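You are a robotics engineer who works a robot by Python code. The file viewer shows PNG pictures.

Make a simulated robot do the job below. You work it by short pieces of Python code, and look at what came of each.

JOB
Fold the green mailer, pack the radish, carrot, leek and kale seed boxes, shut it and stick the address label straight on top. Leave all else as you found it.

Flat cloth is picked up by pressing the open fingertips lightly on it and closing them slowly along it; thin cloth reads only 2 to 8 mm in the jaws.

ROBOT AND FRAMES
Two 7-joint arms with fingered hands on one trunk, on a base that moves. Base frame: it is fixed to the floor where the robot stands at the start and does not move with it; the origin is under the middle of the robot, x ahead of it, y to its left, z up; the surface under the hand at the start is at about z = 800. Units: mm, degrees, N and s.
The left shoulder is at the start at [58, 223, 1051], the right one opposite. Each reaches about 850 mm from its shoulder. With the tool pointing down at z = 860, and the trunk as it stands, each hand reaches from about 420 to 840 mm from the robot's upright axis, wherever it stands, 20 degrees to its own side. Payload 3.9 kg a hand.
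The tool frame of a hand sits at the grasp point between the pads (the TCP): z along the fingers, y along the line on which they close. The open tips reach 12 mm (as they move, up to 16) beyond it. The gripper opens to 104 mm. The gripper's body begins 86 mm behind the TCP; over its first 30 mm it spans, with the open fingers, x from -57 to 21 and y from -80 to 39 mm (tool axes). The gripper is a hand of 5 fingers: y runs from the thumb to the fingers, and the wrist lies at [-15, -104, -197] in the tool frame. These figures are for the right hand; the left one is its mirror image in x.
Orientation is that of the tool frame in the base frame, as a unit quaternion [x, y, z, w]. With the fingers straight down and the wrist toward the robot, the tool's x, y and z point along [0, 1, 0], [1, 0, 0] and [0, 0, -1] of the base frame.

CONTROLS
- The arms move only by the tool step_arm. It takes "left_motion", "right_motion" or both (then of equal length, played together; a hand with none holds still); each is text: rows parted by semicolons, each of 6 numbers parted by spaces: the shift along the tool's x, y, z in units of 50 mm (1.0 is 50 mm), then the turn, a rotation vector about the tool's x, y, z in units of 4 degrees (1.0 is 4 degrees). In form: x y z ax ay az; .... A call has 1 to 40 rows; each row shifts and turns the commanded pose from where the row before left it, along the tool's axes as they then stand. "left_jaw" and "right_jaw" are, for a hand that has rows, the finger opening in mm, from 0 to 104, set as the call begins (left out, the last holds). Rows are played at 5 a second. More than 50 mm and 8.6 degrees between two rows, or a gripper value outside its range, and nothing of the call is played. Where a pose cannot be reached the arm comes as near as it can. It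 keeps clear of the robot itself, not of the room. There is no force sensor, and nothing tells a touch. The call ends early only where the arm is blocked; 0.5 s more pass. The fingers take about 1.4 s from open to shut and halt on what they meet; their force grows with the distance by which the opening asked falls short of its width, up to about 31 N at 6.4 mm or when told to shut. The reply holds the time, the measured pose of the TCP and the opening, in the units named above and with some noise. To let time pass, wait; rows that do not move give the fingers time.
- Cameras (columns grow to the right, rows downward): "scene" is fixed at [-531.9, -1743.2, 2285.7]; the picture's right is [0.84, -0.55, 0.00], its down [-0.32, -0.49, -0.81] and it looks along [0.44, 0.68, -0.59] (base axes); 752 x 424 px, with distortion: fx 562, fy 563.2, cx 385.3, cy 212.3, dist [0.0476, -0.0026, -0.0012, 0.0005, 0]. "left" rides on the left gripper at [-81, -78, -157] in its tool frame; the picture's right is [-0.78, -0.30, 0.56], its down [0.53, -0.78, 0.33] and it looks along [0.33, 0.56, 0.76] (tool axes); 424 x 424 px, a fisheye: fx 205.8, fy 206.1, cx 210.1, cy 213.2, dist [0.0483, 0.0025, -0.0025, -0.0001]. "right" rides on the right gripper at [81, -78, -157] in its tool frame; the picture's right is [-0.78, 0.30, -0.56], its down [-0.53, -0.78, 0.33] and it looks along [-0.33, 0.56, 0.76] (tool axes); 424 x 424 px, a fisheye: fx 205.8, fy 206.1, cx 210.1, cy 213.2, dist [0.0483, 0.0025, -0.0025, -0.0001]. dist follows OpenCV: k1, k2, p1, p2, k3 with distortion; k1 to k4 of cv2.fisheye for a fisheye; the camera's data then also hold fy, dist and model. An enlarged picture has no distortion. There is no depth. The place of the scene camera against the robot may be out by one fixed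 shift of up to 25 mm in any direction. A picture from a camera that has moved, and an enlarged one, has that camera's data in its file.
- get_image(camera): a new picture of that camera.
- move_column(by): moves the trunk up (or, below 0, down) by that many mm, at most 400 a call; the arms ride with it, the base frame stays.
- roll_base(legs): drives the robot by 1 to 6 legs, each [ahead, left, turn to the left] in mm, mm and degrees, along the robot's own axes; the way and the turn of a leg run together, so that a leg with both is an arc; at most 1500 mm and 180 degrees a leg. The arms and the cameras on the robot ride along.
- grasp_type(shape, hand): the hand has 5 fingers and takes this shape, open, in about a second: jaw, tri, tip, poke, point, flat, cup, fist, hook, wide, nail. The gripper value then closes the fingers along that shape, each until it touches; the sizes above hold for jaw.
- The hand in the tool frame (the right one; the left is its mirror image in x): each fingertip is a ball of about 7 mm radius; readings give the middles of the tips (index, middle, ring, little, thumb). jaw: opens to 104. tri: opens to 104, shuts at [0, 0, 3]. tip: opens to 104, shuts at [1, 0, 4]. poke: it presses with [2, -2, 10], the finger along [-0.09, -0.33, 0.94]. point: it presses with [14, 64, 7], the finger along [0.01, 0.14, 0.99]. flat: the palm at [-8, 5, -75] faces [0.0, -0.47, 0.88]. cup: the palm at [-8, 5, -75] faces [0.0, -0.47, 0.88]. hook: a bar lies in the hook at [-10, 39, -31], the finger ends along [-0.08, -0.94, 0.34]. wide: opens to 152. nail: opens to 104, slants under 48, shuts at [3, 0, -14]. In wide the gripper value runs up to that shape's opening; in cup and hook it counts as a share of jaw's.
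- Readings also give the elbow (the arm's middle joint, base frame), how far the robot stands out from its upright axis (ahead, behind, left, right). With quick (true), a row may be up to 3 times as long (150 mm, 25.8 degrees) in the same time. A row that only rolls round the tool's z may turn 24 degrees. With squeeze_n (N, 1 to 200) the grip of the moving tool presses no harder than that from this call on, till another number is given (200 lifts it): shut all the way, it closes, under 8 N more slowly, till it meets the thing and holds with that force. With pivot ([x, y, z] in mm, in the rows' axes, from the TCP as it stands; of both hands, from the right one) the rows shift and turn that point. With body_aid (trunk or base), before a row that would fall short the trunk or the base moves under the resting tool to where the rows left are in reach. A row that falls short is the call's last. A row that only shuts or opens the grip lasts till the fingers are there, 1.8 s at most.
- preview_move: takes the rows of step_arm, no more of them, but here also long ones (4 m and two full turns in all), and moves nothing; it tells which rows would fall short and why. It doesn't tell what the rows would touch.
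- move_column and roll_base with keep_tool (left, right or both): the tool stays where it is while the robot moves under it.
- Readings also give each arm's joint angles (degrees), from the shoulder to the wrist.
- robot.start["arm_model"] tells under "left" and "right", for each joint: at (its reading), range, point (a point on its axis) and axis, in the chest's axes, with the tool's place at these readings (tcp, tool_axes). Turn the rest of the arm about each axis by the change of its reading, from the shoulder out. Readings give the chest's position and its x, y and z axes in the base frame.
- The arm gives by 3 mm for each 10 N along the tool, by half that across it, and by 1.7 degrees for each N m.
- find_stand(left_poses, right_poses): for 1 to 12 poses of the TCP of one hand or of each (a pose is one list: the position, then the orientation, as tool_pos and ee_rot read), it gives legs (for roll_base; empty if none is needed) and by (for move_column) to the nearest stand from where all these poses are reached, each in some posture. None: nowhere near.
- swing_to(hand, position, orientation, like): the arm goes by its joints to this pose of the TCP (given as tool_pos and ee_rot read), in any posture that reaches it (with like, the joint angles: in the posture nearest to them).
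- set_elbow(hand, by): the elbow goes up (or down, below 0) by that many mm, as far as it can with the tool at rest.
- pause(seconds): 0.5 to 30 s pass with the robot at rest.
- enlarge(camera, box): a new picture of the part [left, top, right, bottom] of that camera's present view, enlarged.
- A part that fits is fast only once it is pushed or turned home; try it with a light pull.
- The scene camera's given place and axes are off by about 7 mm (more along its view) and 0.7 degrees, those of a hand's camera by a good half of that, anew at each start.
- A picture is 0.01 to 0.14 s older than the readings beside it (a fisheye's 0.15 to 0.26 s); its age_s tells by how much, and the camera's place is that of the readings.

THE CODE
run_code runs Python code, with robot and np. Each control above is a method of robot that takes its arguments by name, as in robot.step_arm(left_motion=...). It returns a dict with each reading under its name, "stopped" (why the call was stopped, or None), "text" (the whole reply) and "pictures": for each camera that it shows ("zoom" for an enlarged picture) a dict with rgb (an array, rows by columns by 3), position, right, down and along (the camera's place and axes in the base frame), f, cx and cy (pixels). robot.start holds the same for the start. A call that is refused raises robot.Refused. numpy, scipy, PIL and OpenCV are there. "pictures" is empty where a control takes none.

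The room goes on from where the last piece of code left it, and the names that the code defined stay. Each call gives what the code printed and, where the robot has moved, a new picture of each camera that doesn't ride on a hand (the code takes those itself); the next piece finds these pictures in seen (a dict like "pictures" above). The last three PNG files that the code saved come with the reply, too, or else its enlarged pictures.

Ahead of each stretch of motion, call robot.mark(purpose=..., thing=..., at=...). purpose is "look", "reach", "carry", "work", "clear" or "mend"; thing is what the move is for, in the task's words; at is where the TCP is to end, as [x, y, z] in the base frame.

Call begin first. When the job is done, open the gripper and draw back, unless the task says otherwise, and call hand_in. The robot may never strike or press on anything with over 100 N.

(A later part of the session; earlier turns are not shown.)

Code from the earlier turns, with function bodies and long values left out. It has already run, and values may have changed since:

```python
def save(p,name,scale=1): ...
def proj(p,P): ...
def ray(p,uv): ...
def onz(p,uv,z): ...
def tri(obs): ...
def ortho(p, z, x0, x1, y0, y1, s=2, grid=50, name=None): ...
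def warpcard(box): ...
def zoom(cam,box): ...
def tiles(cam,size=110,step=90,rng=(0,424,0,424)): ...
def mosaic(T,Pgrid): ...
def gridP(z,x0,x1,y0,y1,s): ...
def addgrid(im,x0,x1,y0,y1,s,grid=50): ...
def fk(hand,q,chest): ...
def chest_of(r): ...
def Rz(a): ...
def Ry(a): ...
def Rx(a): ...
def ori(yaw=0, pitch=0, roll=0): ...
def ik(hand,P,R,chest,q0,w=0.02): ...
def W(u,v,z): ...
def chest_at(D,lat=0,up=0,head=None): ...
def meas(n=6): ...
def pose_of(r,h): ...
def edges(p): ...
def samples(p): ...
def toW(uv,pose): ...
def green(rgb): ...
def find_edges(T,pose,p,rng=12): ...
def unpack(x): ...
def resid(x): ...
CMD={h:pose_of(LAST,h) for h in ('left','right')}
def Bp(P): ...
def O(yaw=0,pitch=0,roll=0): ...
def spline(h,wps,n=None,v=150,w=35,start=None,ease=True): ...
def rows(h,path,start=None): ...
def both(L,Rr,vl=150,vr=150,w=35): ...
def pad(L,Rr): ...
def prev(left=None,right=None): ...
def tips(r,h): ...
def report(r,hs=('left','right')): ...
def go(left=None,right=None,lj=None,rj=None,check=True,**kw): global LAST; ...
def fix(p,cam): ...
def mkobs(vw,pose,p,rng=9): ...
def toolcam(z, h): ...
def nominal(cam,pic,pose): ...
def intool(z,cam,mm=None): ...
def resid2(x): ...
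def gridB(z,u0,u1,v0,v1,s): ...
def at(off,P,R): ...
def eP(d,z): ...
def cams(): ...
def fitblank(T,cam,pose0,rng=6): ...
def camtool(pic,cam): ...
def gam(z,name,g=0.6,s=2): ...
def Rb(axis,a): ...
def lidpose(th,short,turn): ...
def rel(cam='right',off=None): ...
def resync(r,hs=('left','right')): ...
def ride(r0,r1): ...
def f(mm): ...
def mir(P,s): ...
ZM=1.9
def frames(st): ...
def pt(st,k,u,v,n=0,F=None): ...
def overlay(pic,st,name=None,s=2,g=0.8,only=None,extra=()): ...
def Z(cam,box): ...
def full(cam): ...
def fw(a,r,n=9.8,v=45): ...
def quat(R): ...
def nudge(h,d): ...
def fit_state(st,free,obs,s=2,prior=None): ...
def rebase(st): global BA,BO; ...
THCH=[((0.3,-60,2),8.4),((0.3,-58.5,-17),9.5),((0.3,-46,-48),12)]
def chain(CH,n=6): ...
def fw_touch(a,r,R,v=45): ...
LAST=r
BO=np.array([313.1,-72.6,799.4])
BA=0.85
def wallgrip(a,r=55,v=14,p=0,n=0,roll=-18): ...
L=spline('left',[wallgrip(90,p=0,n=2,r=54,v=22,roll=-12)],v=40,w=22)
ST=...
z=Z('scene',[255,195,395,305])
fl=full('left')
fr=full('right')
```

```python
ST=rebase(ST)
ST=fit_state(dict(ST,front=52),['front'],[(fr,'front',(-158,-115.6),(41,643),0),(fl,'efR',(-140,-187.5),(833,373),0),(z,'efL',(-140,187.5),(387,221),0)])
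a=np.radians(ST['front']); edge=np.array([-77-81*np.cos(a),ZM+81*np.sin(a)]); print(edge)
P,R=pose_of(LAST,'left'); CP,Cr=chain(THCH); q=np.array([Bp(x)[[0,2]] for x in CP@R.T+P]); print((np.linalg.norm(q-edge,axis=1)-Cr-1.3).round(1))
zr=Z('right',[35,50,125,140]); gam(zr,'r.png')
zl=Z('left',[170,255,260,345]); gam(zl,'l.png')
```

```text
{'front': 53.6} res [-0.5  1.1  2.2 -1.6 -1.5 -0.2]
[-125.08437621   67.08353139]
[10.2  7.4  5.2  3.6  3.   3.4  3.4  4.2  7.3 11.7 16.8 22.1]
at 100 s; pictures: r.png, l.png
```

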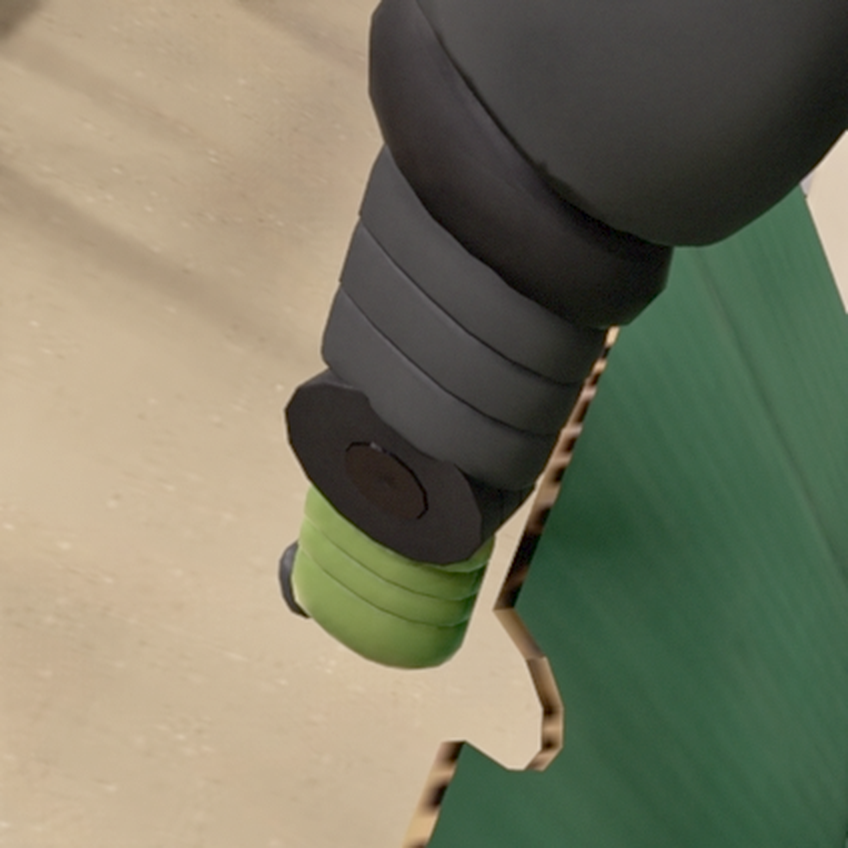

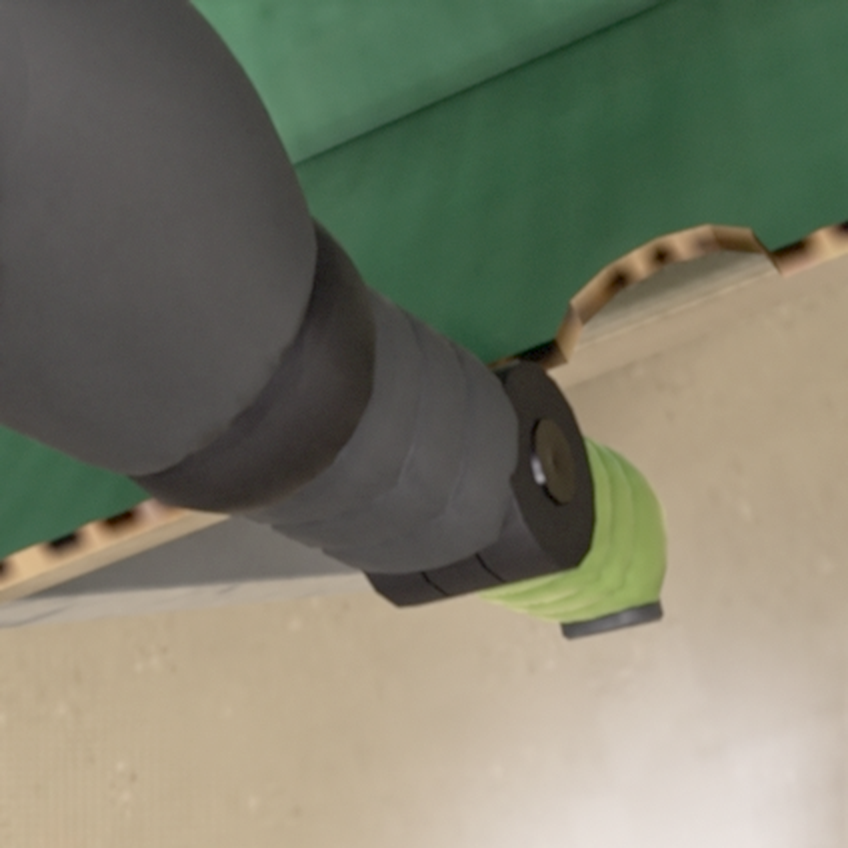

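```python
nudge('right',(1.5,1,0))
Rr=spline('right',[(W(22,-62,20),O(64,0)),(W(46,-58,20),O(64,0)),(W(50,-58,7.5),O(64,0))],v=[50,70,40])
Lb=[fw_touch(a,rr,O(*o),v)[0] for a,rr,o,v in [(60,64,(-10,10),35),(85,62,(-16,10),50),(110,62,(-20,10),55),(135,62,(-22,10),55),(152,62,(-22,10),55),(163,62,(-22,10),55)]]
for w in Lb: print(Bp(w[0]).round())
print(Bp(CMD['left'][0]).round())
L=spline('left',Lb[:1],n=len(Rr))
L+=spline('left',Lb[1:],v=60,start=L[-1])
robot.mark(purpose='work',thing='green mailer front wall',at=list(L[-1][0]))
r=go(L,Rr)
ST['front']=163
z=Z('scene',[255,195,395,305]); overlay(z,ST,'b.png'); fl=full('left'); overlay(fl,ST,'l.png'); fr=full('right'); overlay(fr,ST,'r.png');
```

```text
[-70.  25.  59.]
[-36.  34.  75.]
[-10.  35.  76.]
[14. 33. 65.]
[28. 33. 52.]
[34. 33. 42.]
[-79.  21.  56.]
19 rows: every row is in reach
t 104.7 stopped: None
left B [32.5 32.  48.7] err [-1.4 -0.7  7.2] [-0.   0.8  0.2] w 96.4 idx [84.7  4.6 55.1] thumb [-22.   52.4  38.3] q [ 87  20 -72  69  58 -55  23] elb [-52. 204. 992.]
    tips [[-6.1, 58.9, 3.1], [10.9, 59.7, 4.4], [27.9, 60.4, -0.8], [43.2, 57.4, -19.3], [-1.2, -59.1, 0.9]]
right B [ 49.8 -57.2  15.4] err [-0.2  0.8  7.9] [ 0.3 -0.3 -0.4] w 0.0 idx [ 43.4 -55.6  12.7] thumb [ 54.7 -52.1  17.5] q [ 86   7 -55  35  78 -67 -40] elb [  19. -357.  989.]
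    tips [[6.5, -1.4, 2.7], [-14.6, 2.1, 3.0], [-27.5, 3.6, -0.3], [-42.0, 37.1, -12.0], [-2.1, 6.8, -2.0]]
at 106 s; pictures: scene, b.png, l.png, r.png
```

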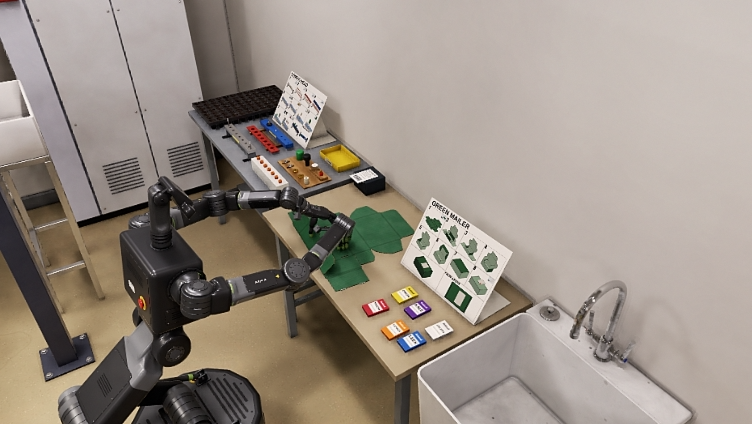

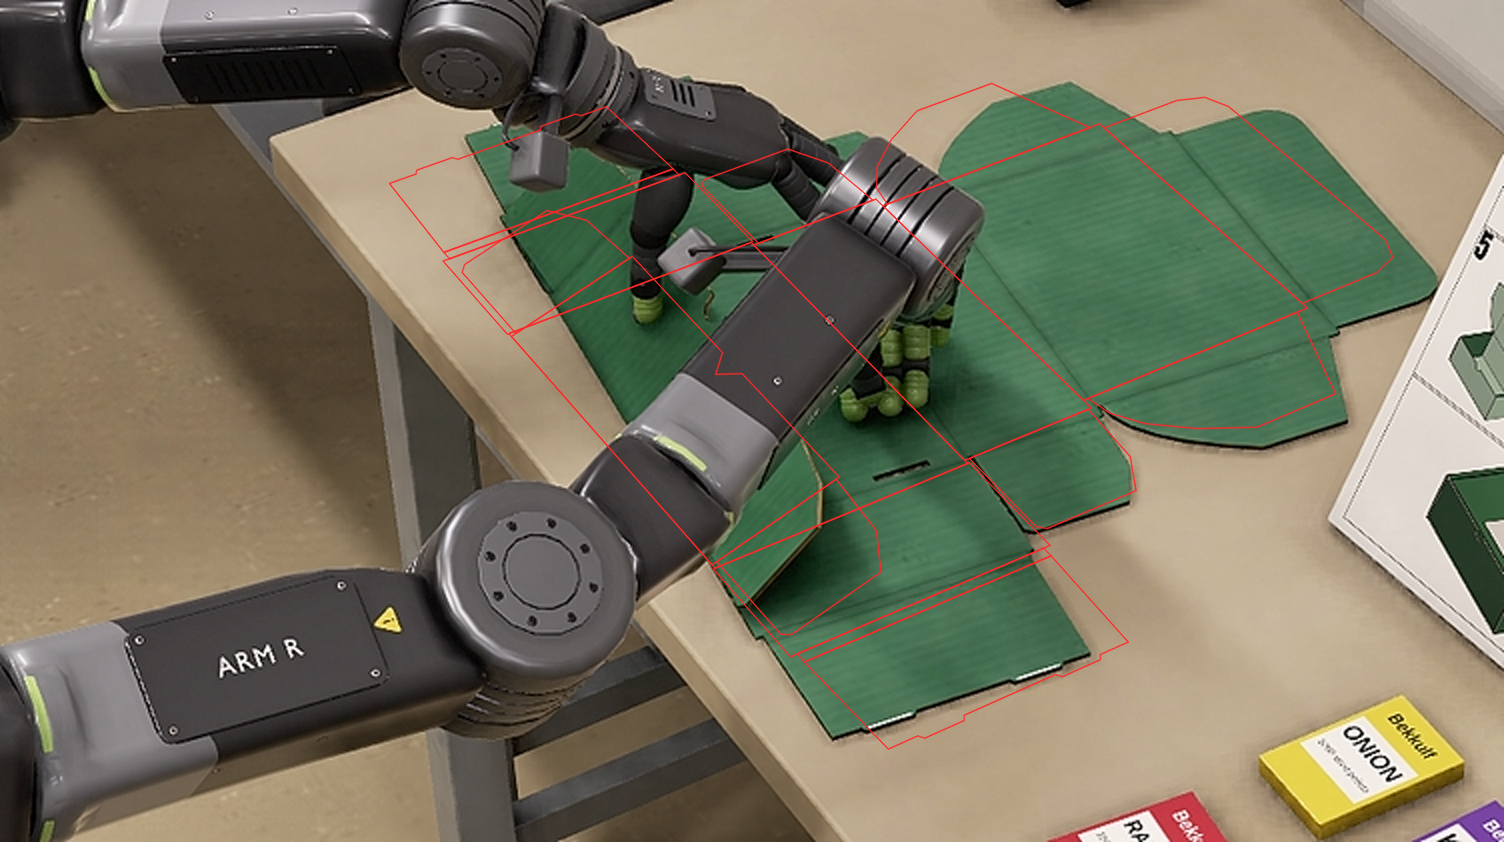

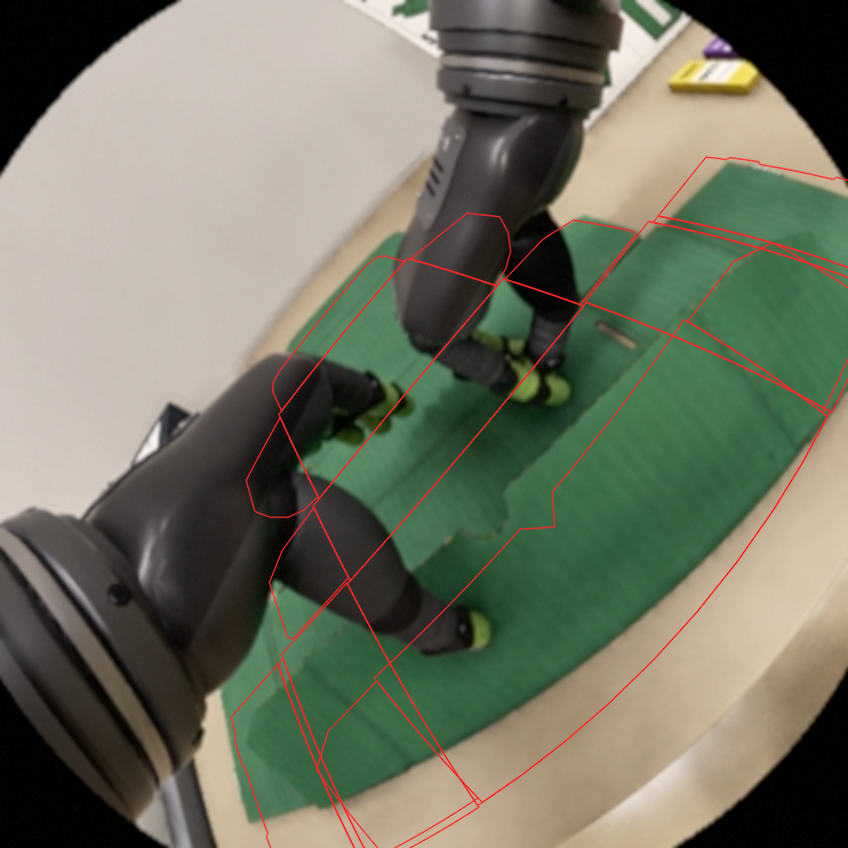

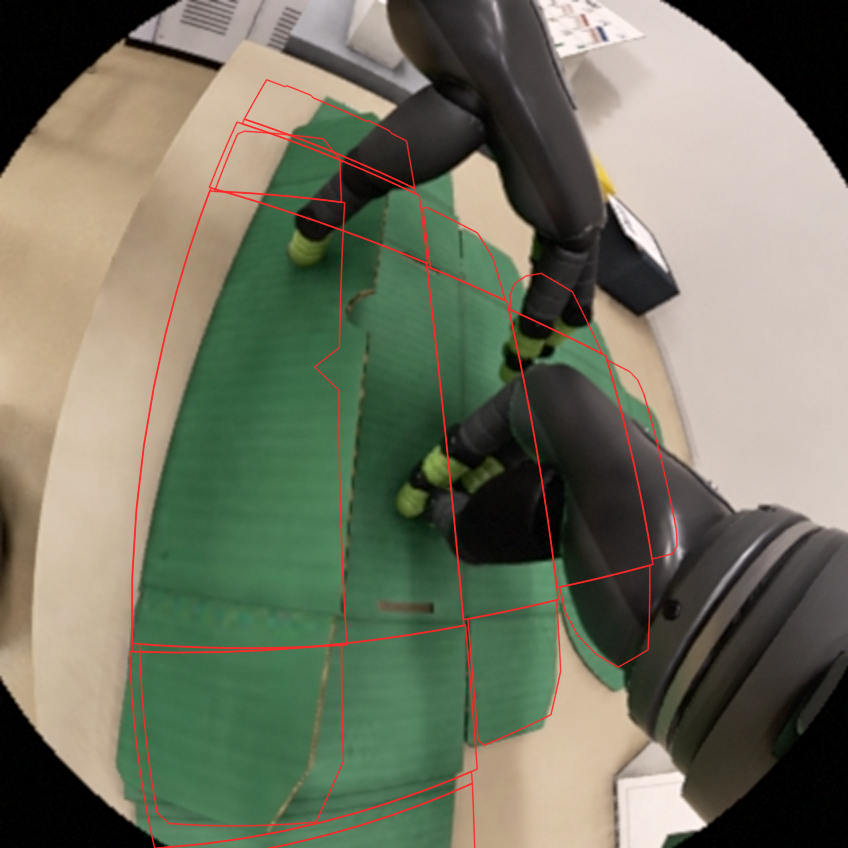

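```python
s2=fit_state(dict(ST,front=140),['du','dv','yaw','front'],[(z,'inL',(-71,285.2),(466,134)),(z,'dustL',(276.5,179.2),(1070,83)),(z,'inR',(71,-285.2),(1090,655)),(z,'inR',(-71,-285.2),(833,737)),(z,'dustR',(276.5,-179.2),(1348,421)),(z,'efR',(-140,-187.5),(821,527),0),(z,'efR',(-153,-162),(820,480),0),(fr,'front',(-158,-115.6),(340,612),0),(fl,'front',(-158,-115.6),(688,312),0),(fl,'efL',(-140,187.5),(247,742),0)])
overlay(z,s2,'b.png'); overlay(fr,s2,'r.png'); 
zr=Z('right',[40,270,200,424]); overlay(zr,s2,'l.png');
```

```text
{'du': 18.8, 'dv': 12.1, 'yaw': -7.7, 'front': 133.9} res [-1.1  0.5  0.7 -0.6 -0.4 -2.7 -1.4 -1.5  0.3 -0.7  0.6  0.6 -0.6  0.
 -1.2 -0.7  1.1 -2.9  1.3 -1.6]
at 108 s; pictures: b.png, r.png, l.png
```

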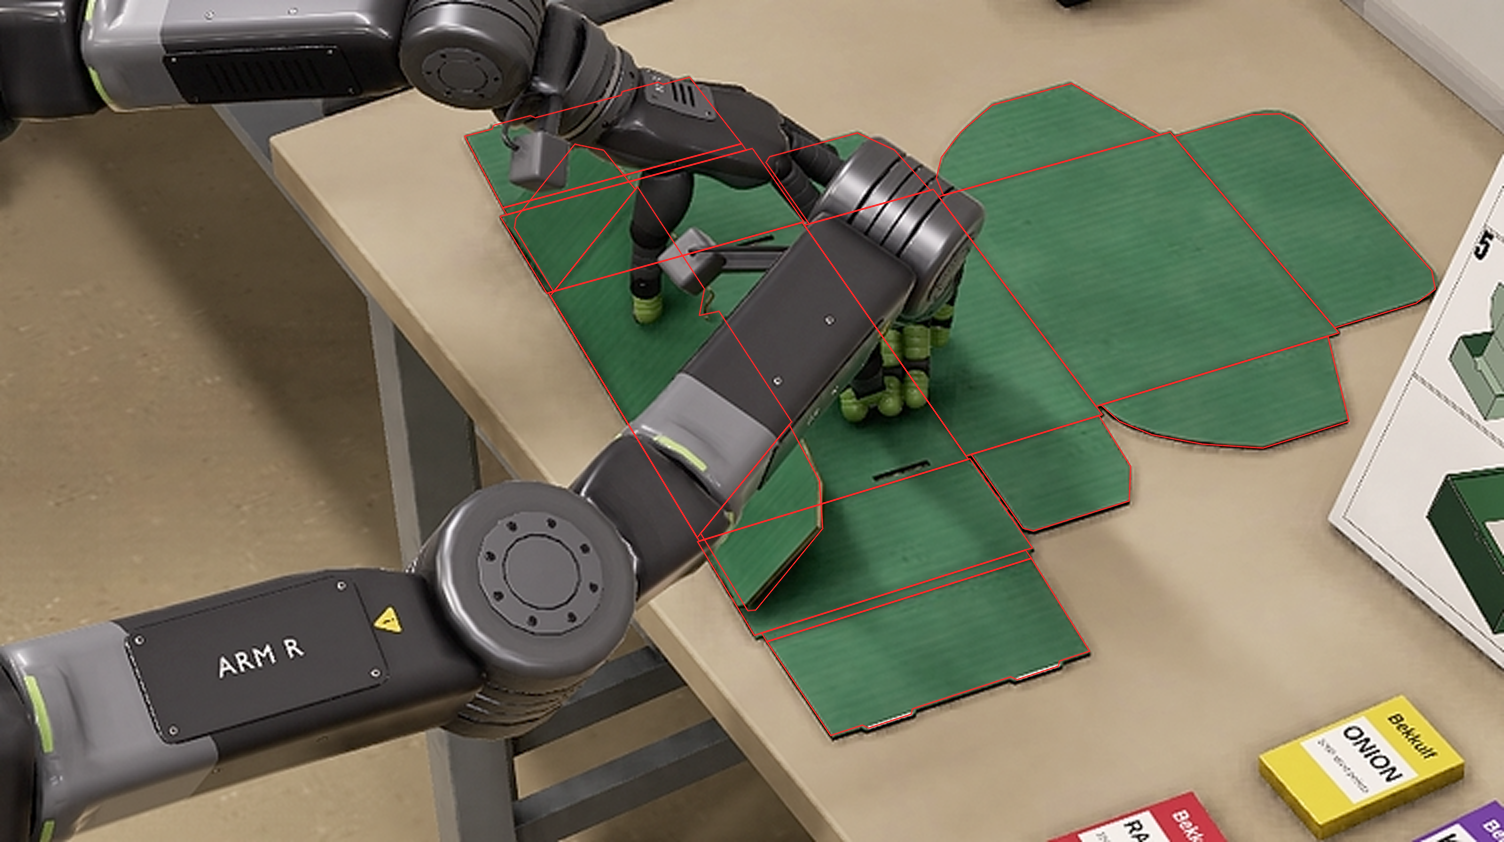

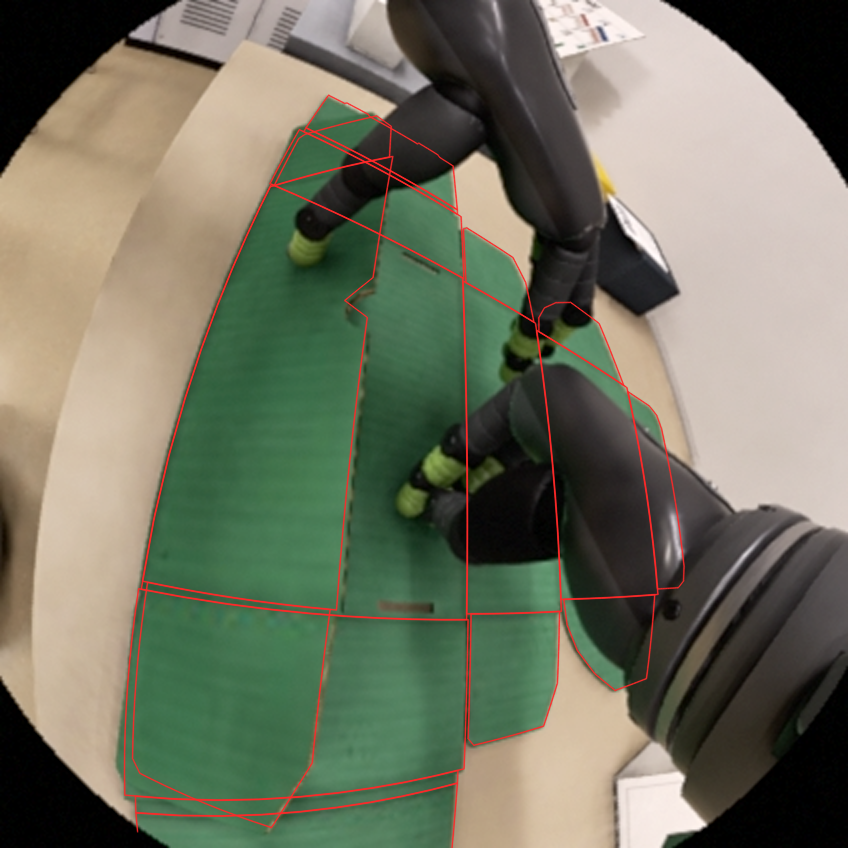

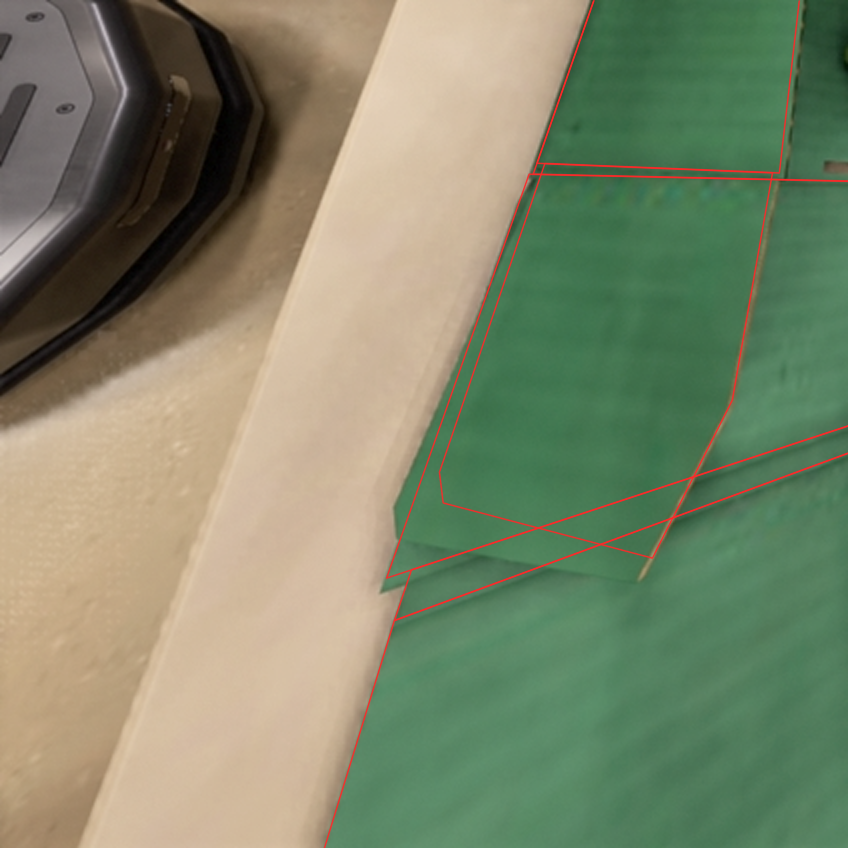

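```python
ST=rebase(s2); print(BO,BA)
L=spline('left',[(W(0,35,72),O(-10,8)),(W(-45,30,70),O(-3,6,-4)),(W(-88,22,58),O(0,6,-10))],v=70)
robot.mark(purpose='reach',thing='green mailer front wall',at=list(L[-1][0]))
r=go(L)
ST['front']=75
z=Z('scene',[255,195,395,305]); overlay(z,ST,'b.png'); fl=full('left'); overlay(fl,ST,'l.png'); fr=full('right'); overlay(fr,ST,'r.png');
```

```text
[297.05511824 -57.87839424 799.4       ] -7.031269984977866
11 rows: every row is in reach
t 111.5 stopped: None
left B [-88.4  23.3  57.4] err [-0.4  1.3 -0.6] [0.  0.2 0. ] w 104.1 idx [-29.6  16.8  61.3] thumb [-147.7   23.3   49.7] q [ 84  33 -71  98  52 -67  54] elb [-92. 270. 981.]
    tips [[-6.1, 58.9, 3.1], [10.9, 59.7, 4.4], [27.9, 60.4, -0.8], [43.2, 57.4, -19.3], [0.3, -59.8, 1.7]]
right B [ 42.1 -63.2  14.1] err [1.8 2.  6.6] [ 0.3 -0.3 -0.4] w 0.0 idx [ 36.8 -61.1  10.8] thumb [ 45.6 -56.9  16.1] q [ 86   8 -55  36  78 -67 -40] elb [  20. -356.  985.]
    tips [[5.7, 0.3, 3.3], [-14.6, 2.1, 3.0], [-27.5, 3.6, -0.3], [-42.0, 37.1, -12.0], [-1.3, 7.1, -1.9]]
at 112 s; pictures: scene, b.png, l.png, r.png
```

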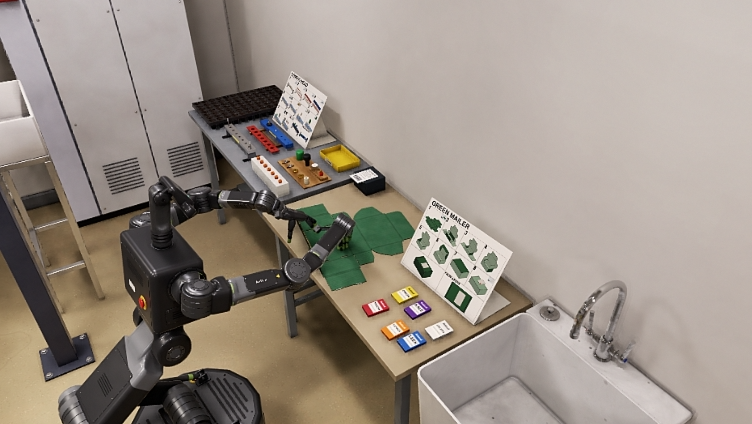

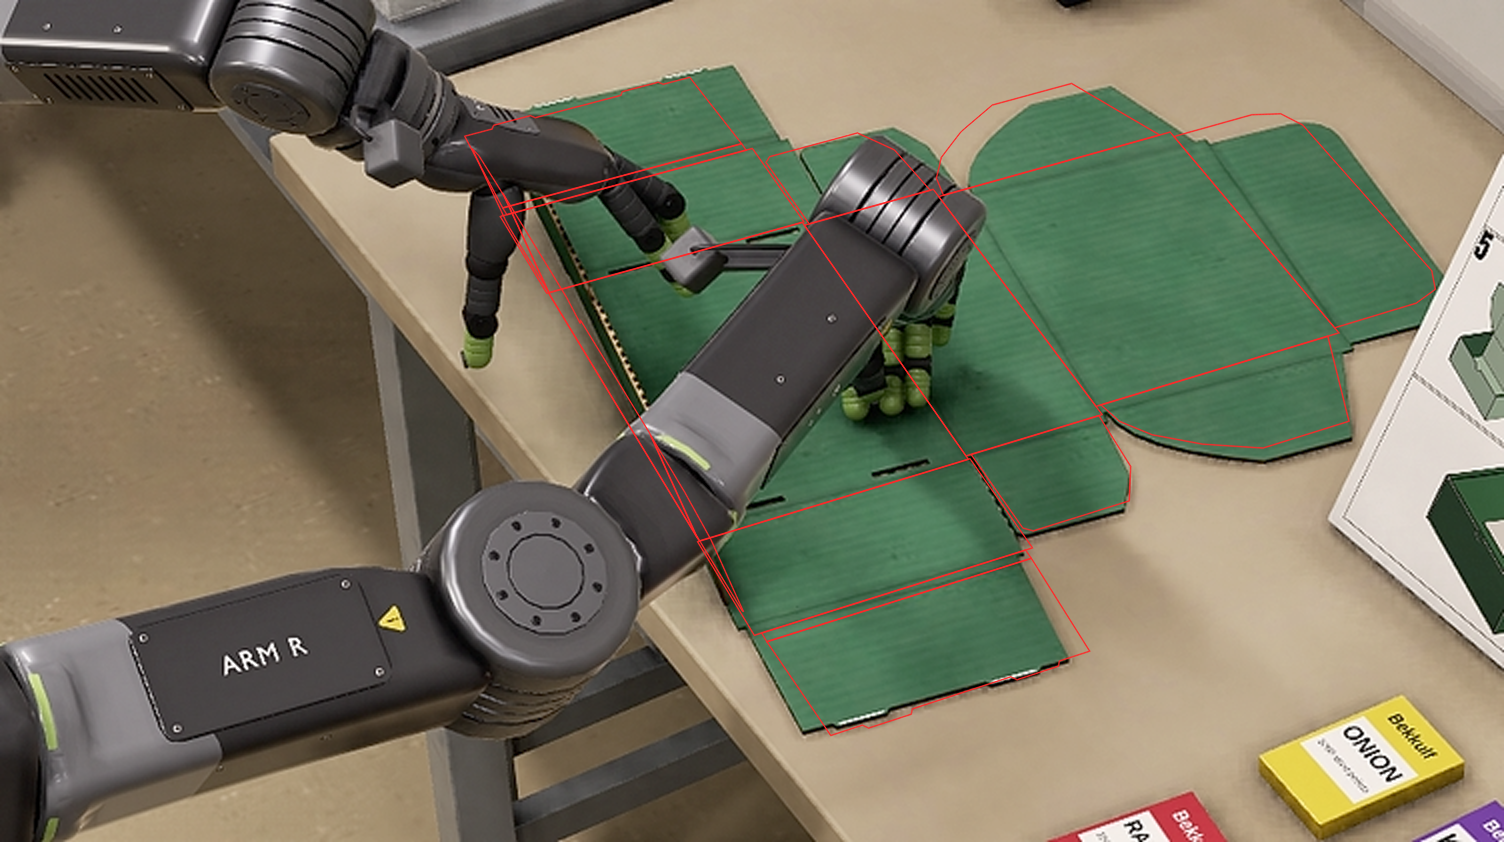

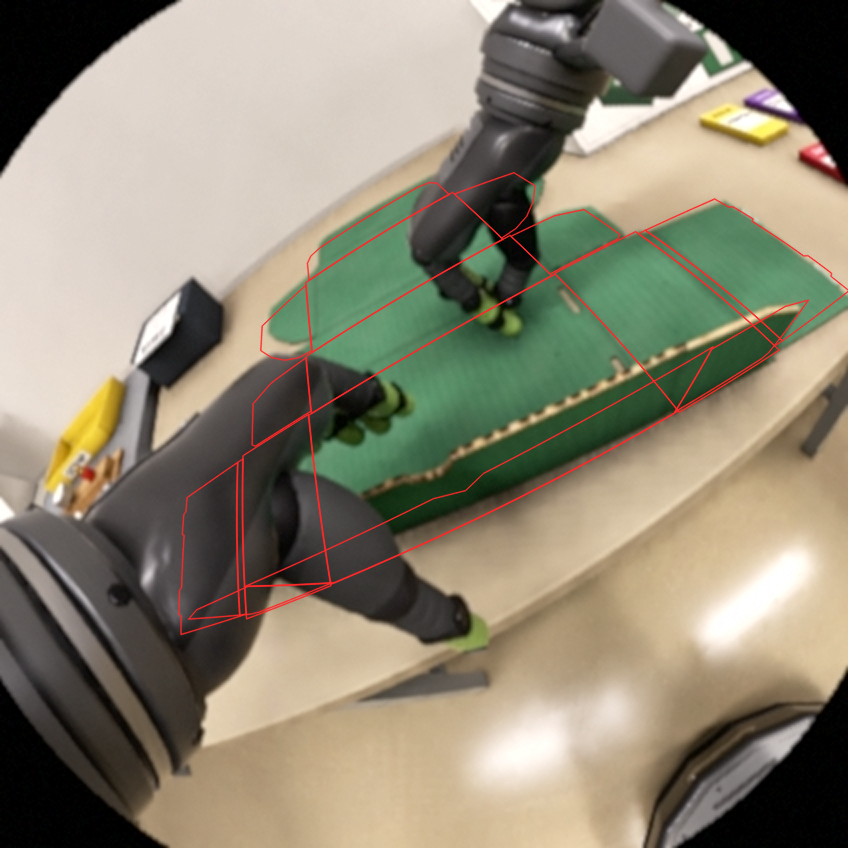

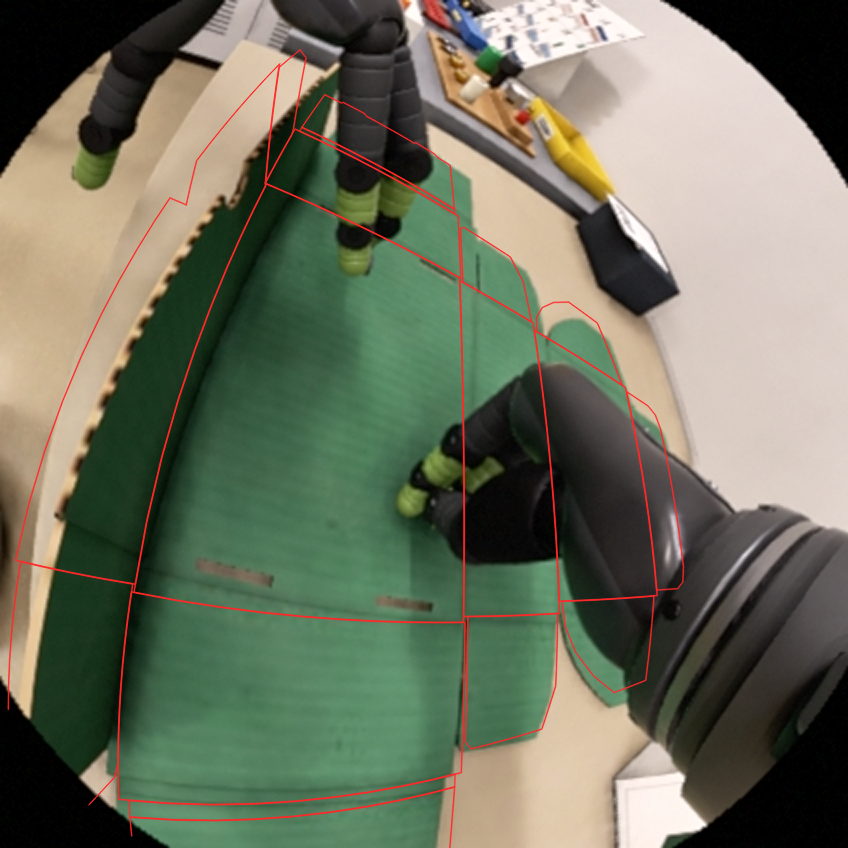

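```python
s2=fit_state(dict(ST,front=80),['du','dv','yaw','front'],[(z,'inL',(71,285.2),(734,66)),(z,'dustL',(276.5,179.2),(1111,87)),(z,'inR',(71,-285.2),(1068,659)),(z,'inR',(-71,-285.2),(803,731)),(z,'dustR',(276.5,-179.2),(1353,437)),(fr,'front',(-158,-115.6),(60,517),0),(fr,'front',(-158,-11),(221,202),0),(fl,'front',(-158,-11),(455,455),0),(fl,'efR',(-140,-187.5),(798,309),0),(fr,'base',(-56.5,-114),(196,571)),(fr,'base',(56.5,-114),(432,611))])
overlay(z,s2,'b.png'); ST=rebase(s2); print(BO,BA)
```

```text
{'du': 8.2, 'dv': 3.1, 'yaw': -3.9, 'front': 79.3} res [-0.5  0.5  0.7  0.4  1.  -0.7  0.1 -0.5  0.7  0.7 -1.7  0.8 -0.1 -3.7
 -2.1  0.1 -1.1 -2.  -1.5  0.1  0.3  1.4]
[305.58408227 -55.84205593 799.4       ] -10.93221816803499
at 112 s; pictures: b.png
```

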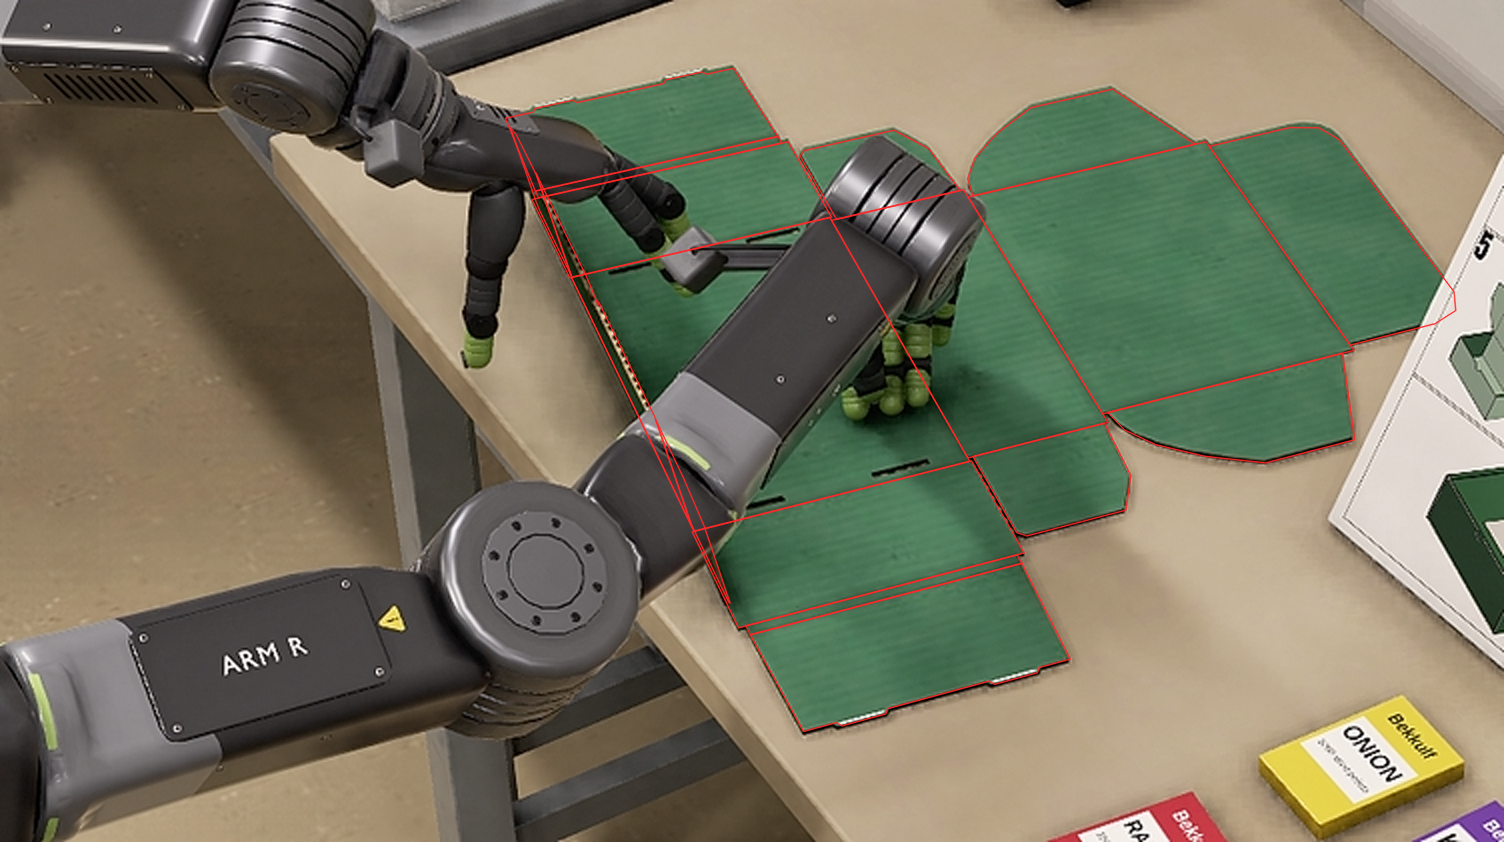

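```python
print(Bp(CMD['left'][0]),Bp(CMD['right'][0]))
G=wallgrip(80,r=50,v=20,p=0,n=0,roll=-8)
Rr=spline('right',[(CMD['right'][0]+[0,0,30],CMD['right'][1]),(W(50,-130,100),O(80,10))],v=[60,110])
L=spline('left',[G],n=4); L+= [L[-1]]*max(0,11-len(L))
robot.mark(purpose='reach',thing='green mailer front wall',at=list(G[0]))
r=go(L,Rr,lj=0)
z=Z('scene',[255,195,395,305]); overlay(z,ST,'b.png'); fr=full('right'); overlay(fr,ST,'r.png');
```

```text
[-97.2808128   12.34535016  58.        ] [ 36.68495971 -65.97164388   7.5       ]
11 rows: every row is in reach
t 114.2 stopped: None
left B [-85.2  18.7  50.4] err [ 0.5 -1.3 -0.7] [ 0.  -0.2 -0.1] w 29.4 idx [-66.2  12.1  50.9] thumb [-108.9   18.2   42.4] q [ 82  34 -71  97  49 -61  49] elb [-100.  274.  974.]
    tips [[-6.1, 18.8, 3.7], [11.2, 20.3, 4.4], [26.7, 19.9, -0.5], [42.0, 42.6, -12.6], [-0.1, -24.8, 3.7]]
right B [  49.5 -130.1  102.8] err [-0.5 -0.1  2.8] [ 0.  -0.2 -0.5] w 0.0 idx [  44.1 -128.2   99.6] thumb [  53.  -124.3  106.3] q [ 88  20 -49  48  88 -73 -44] elb [  16. -431.  996.]
    tips [[5.7, 0.3, 3.3], [-14.6, 2.1, 3.0], [-27.5, 3.6, -0.3], [-42.0, 37.1, -12.0], [-2.4, 6.9, -2.3]]
at 115 s; pictures: scene, b.png, r.png
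```

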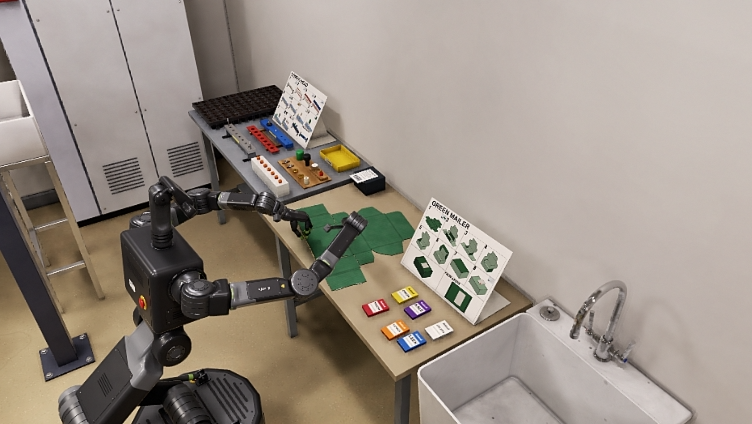

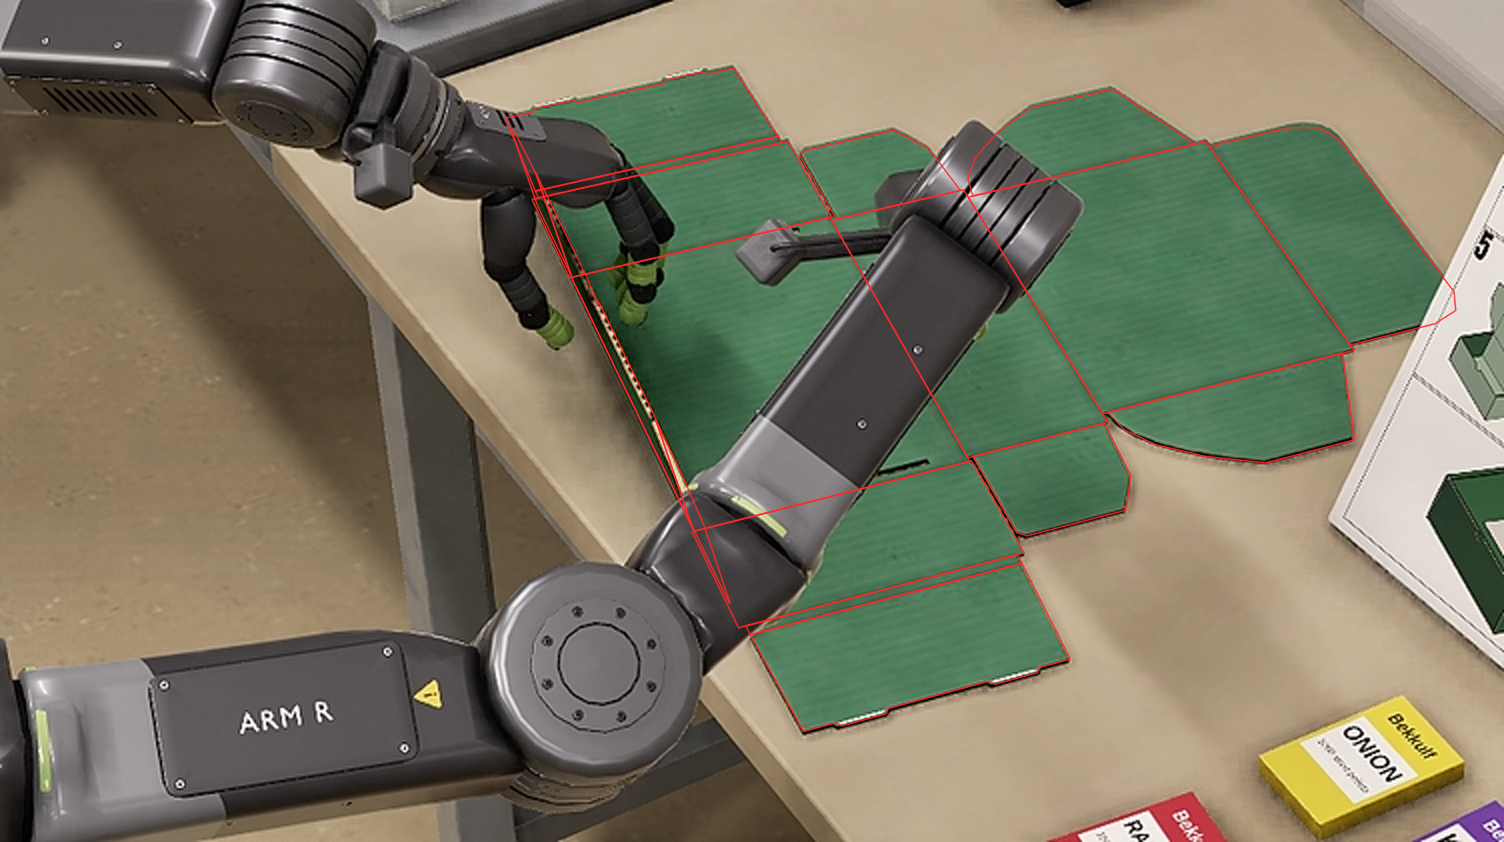

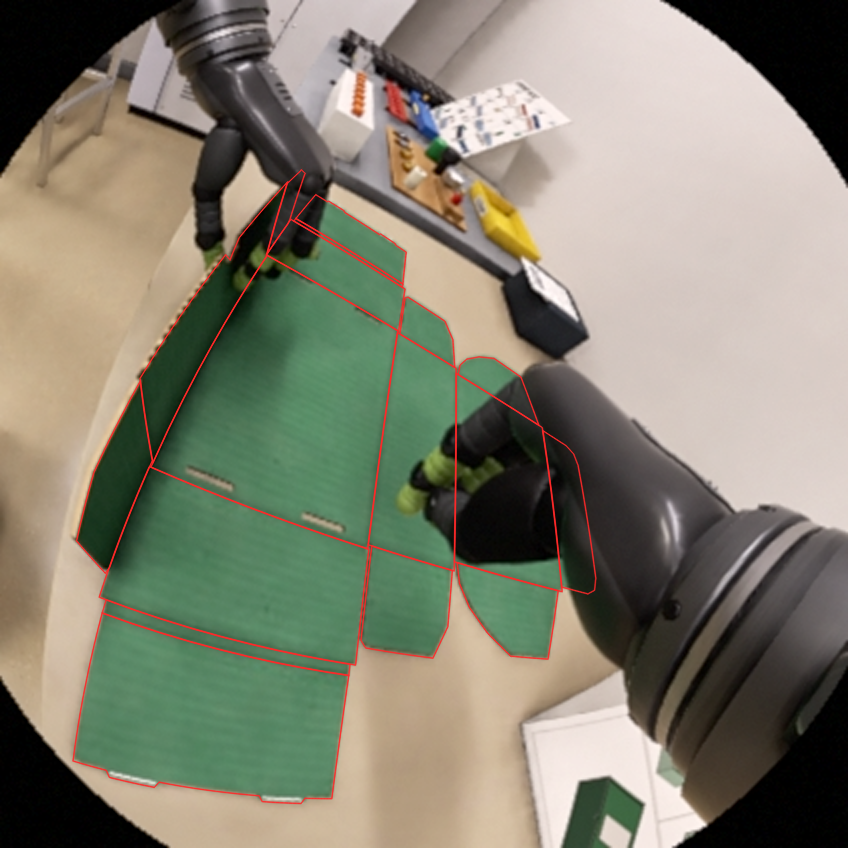

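```python
robot.mark(purpose='reach',thing='green mailer back wall',at=list(CMD['right'][0]))
r=robot.grasp_type(shape='flat',hand='right'); LAST=r; report(r)
z=Z('scene',[275,195,395,285]); overlay(z,ST,'b.png'); fr=full('right'); overlay(fr,ST,'r.png'); fl=full('left'); overlay(fl,ST,'l.png');
```

```text
t 116.1 stopped: None
left B [-85.2  18.6  50.2] err [ 0.5 -1.4 -0.9] [ 0.1 -0.1 -0.3] w 0.3 idx [-83.1  11.2  47.5] thumb [-96.3  18.1  45.9] q [ 82  34 -71  97  49 -61  49] elb [-100.  274.  974.]
    tips [[-6.9, 1.6, 4.0], [9.4, 2.3, 3.4], [27.9, 1.4, 1.4], [42.6, 38.7, -10.7], [-0.3, -11.7, 2.3]]
right B [  49.6 -130.2  102.7] err [-0.4 -0.2  2.7] [ 0.  -0.2 -0.5] w 96.2 idx [ 53.1 -40.8 138.9] thumb [ 14.1 -76.7 158.4] q [ 88  20 -49  48  88 -73 -44] elb [  16. -431.  996.]
    tips [[12.7, 93.5, -20.2], [-10.4, 99.5, -13.2], [-33.5, 93.1, -18.4], [-54.3, 71.5, -32.4], [44.5, 55.2, -46.9]]
at 116 s; pictures: scene, b.png, r.png, l.png
```

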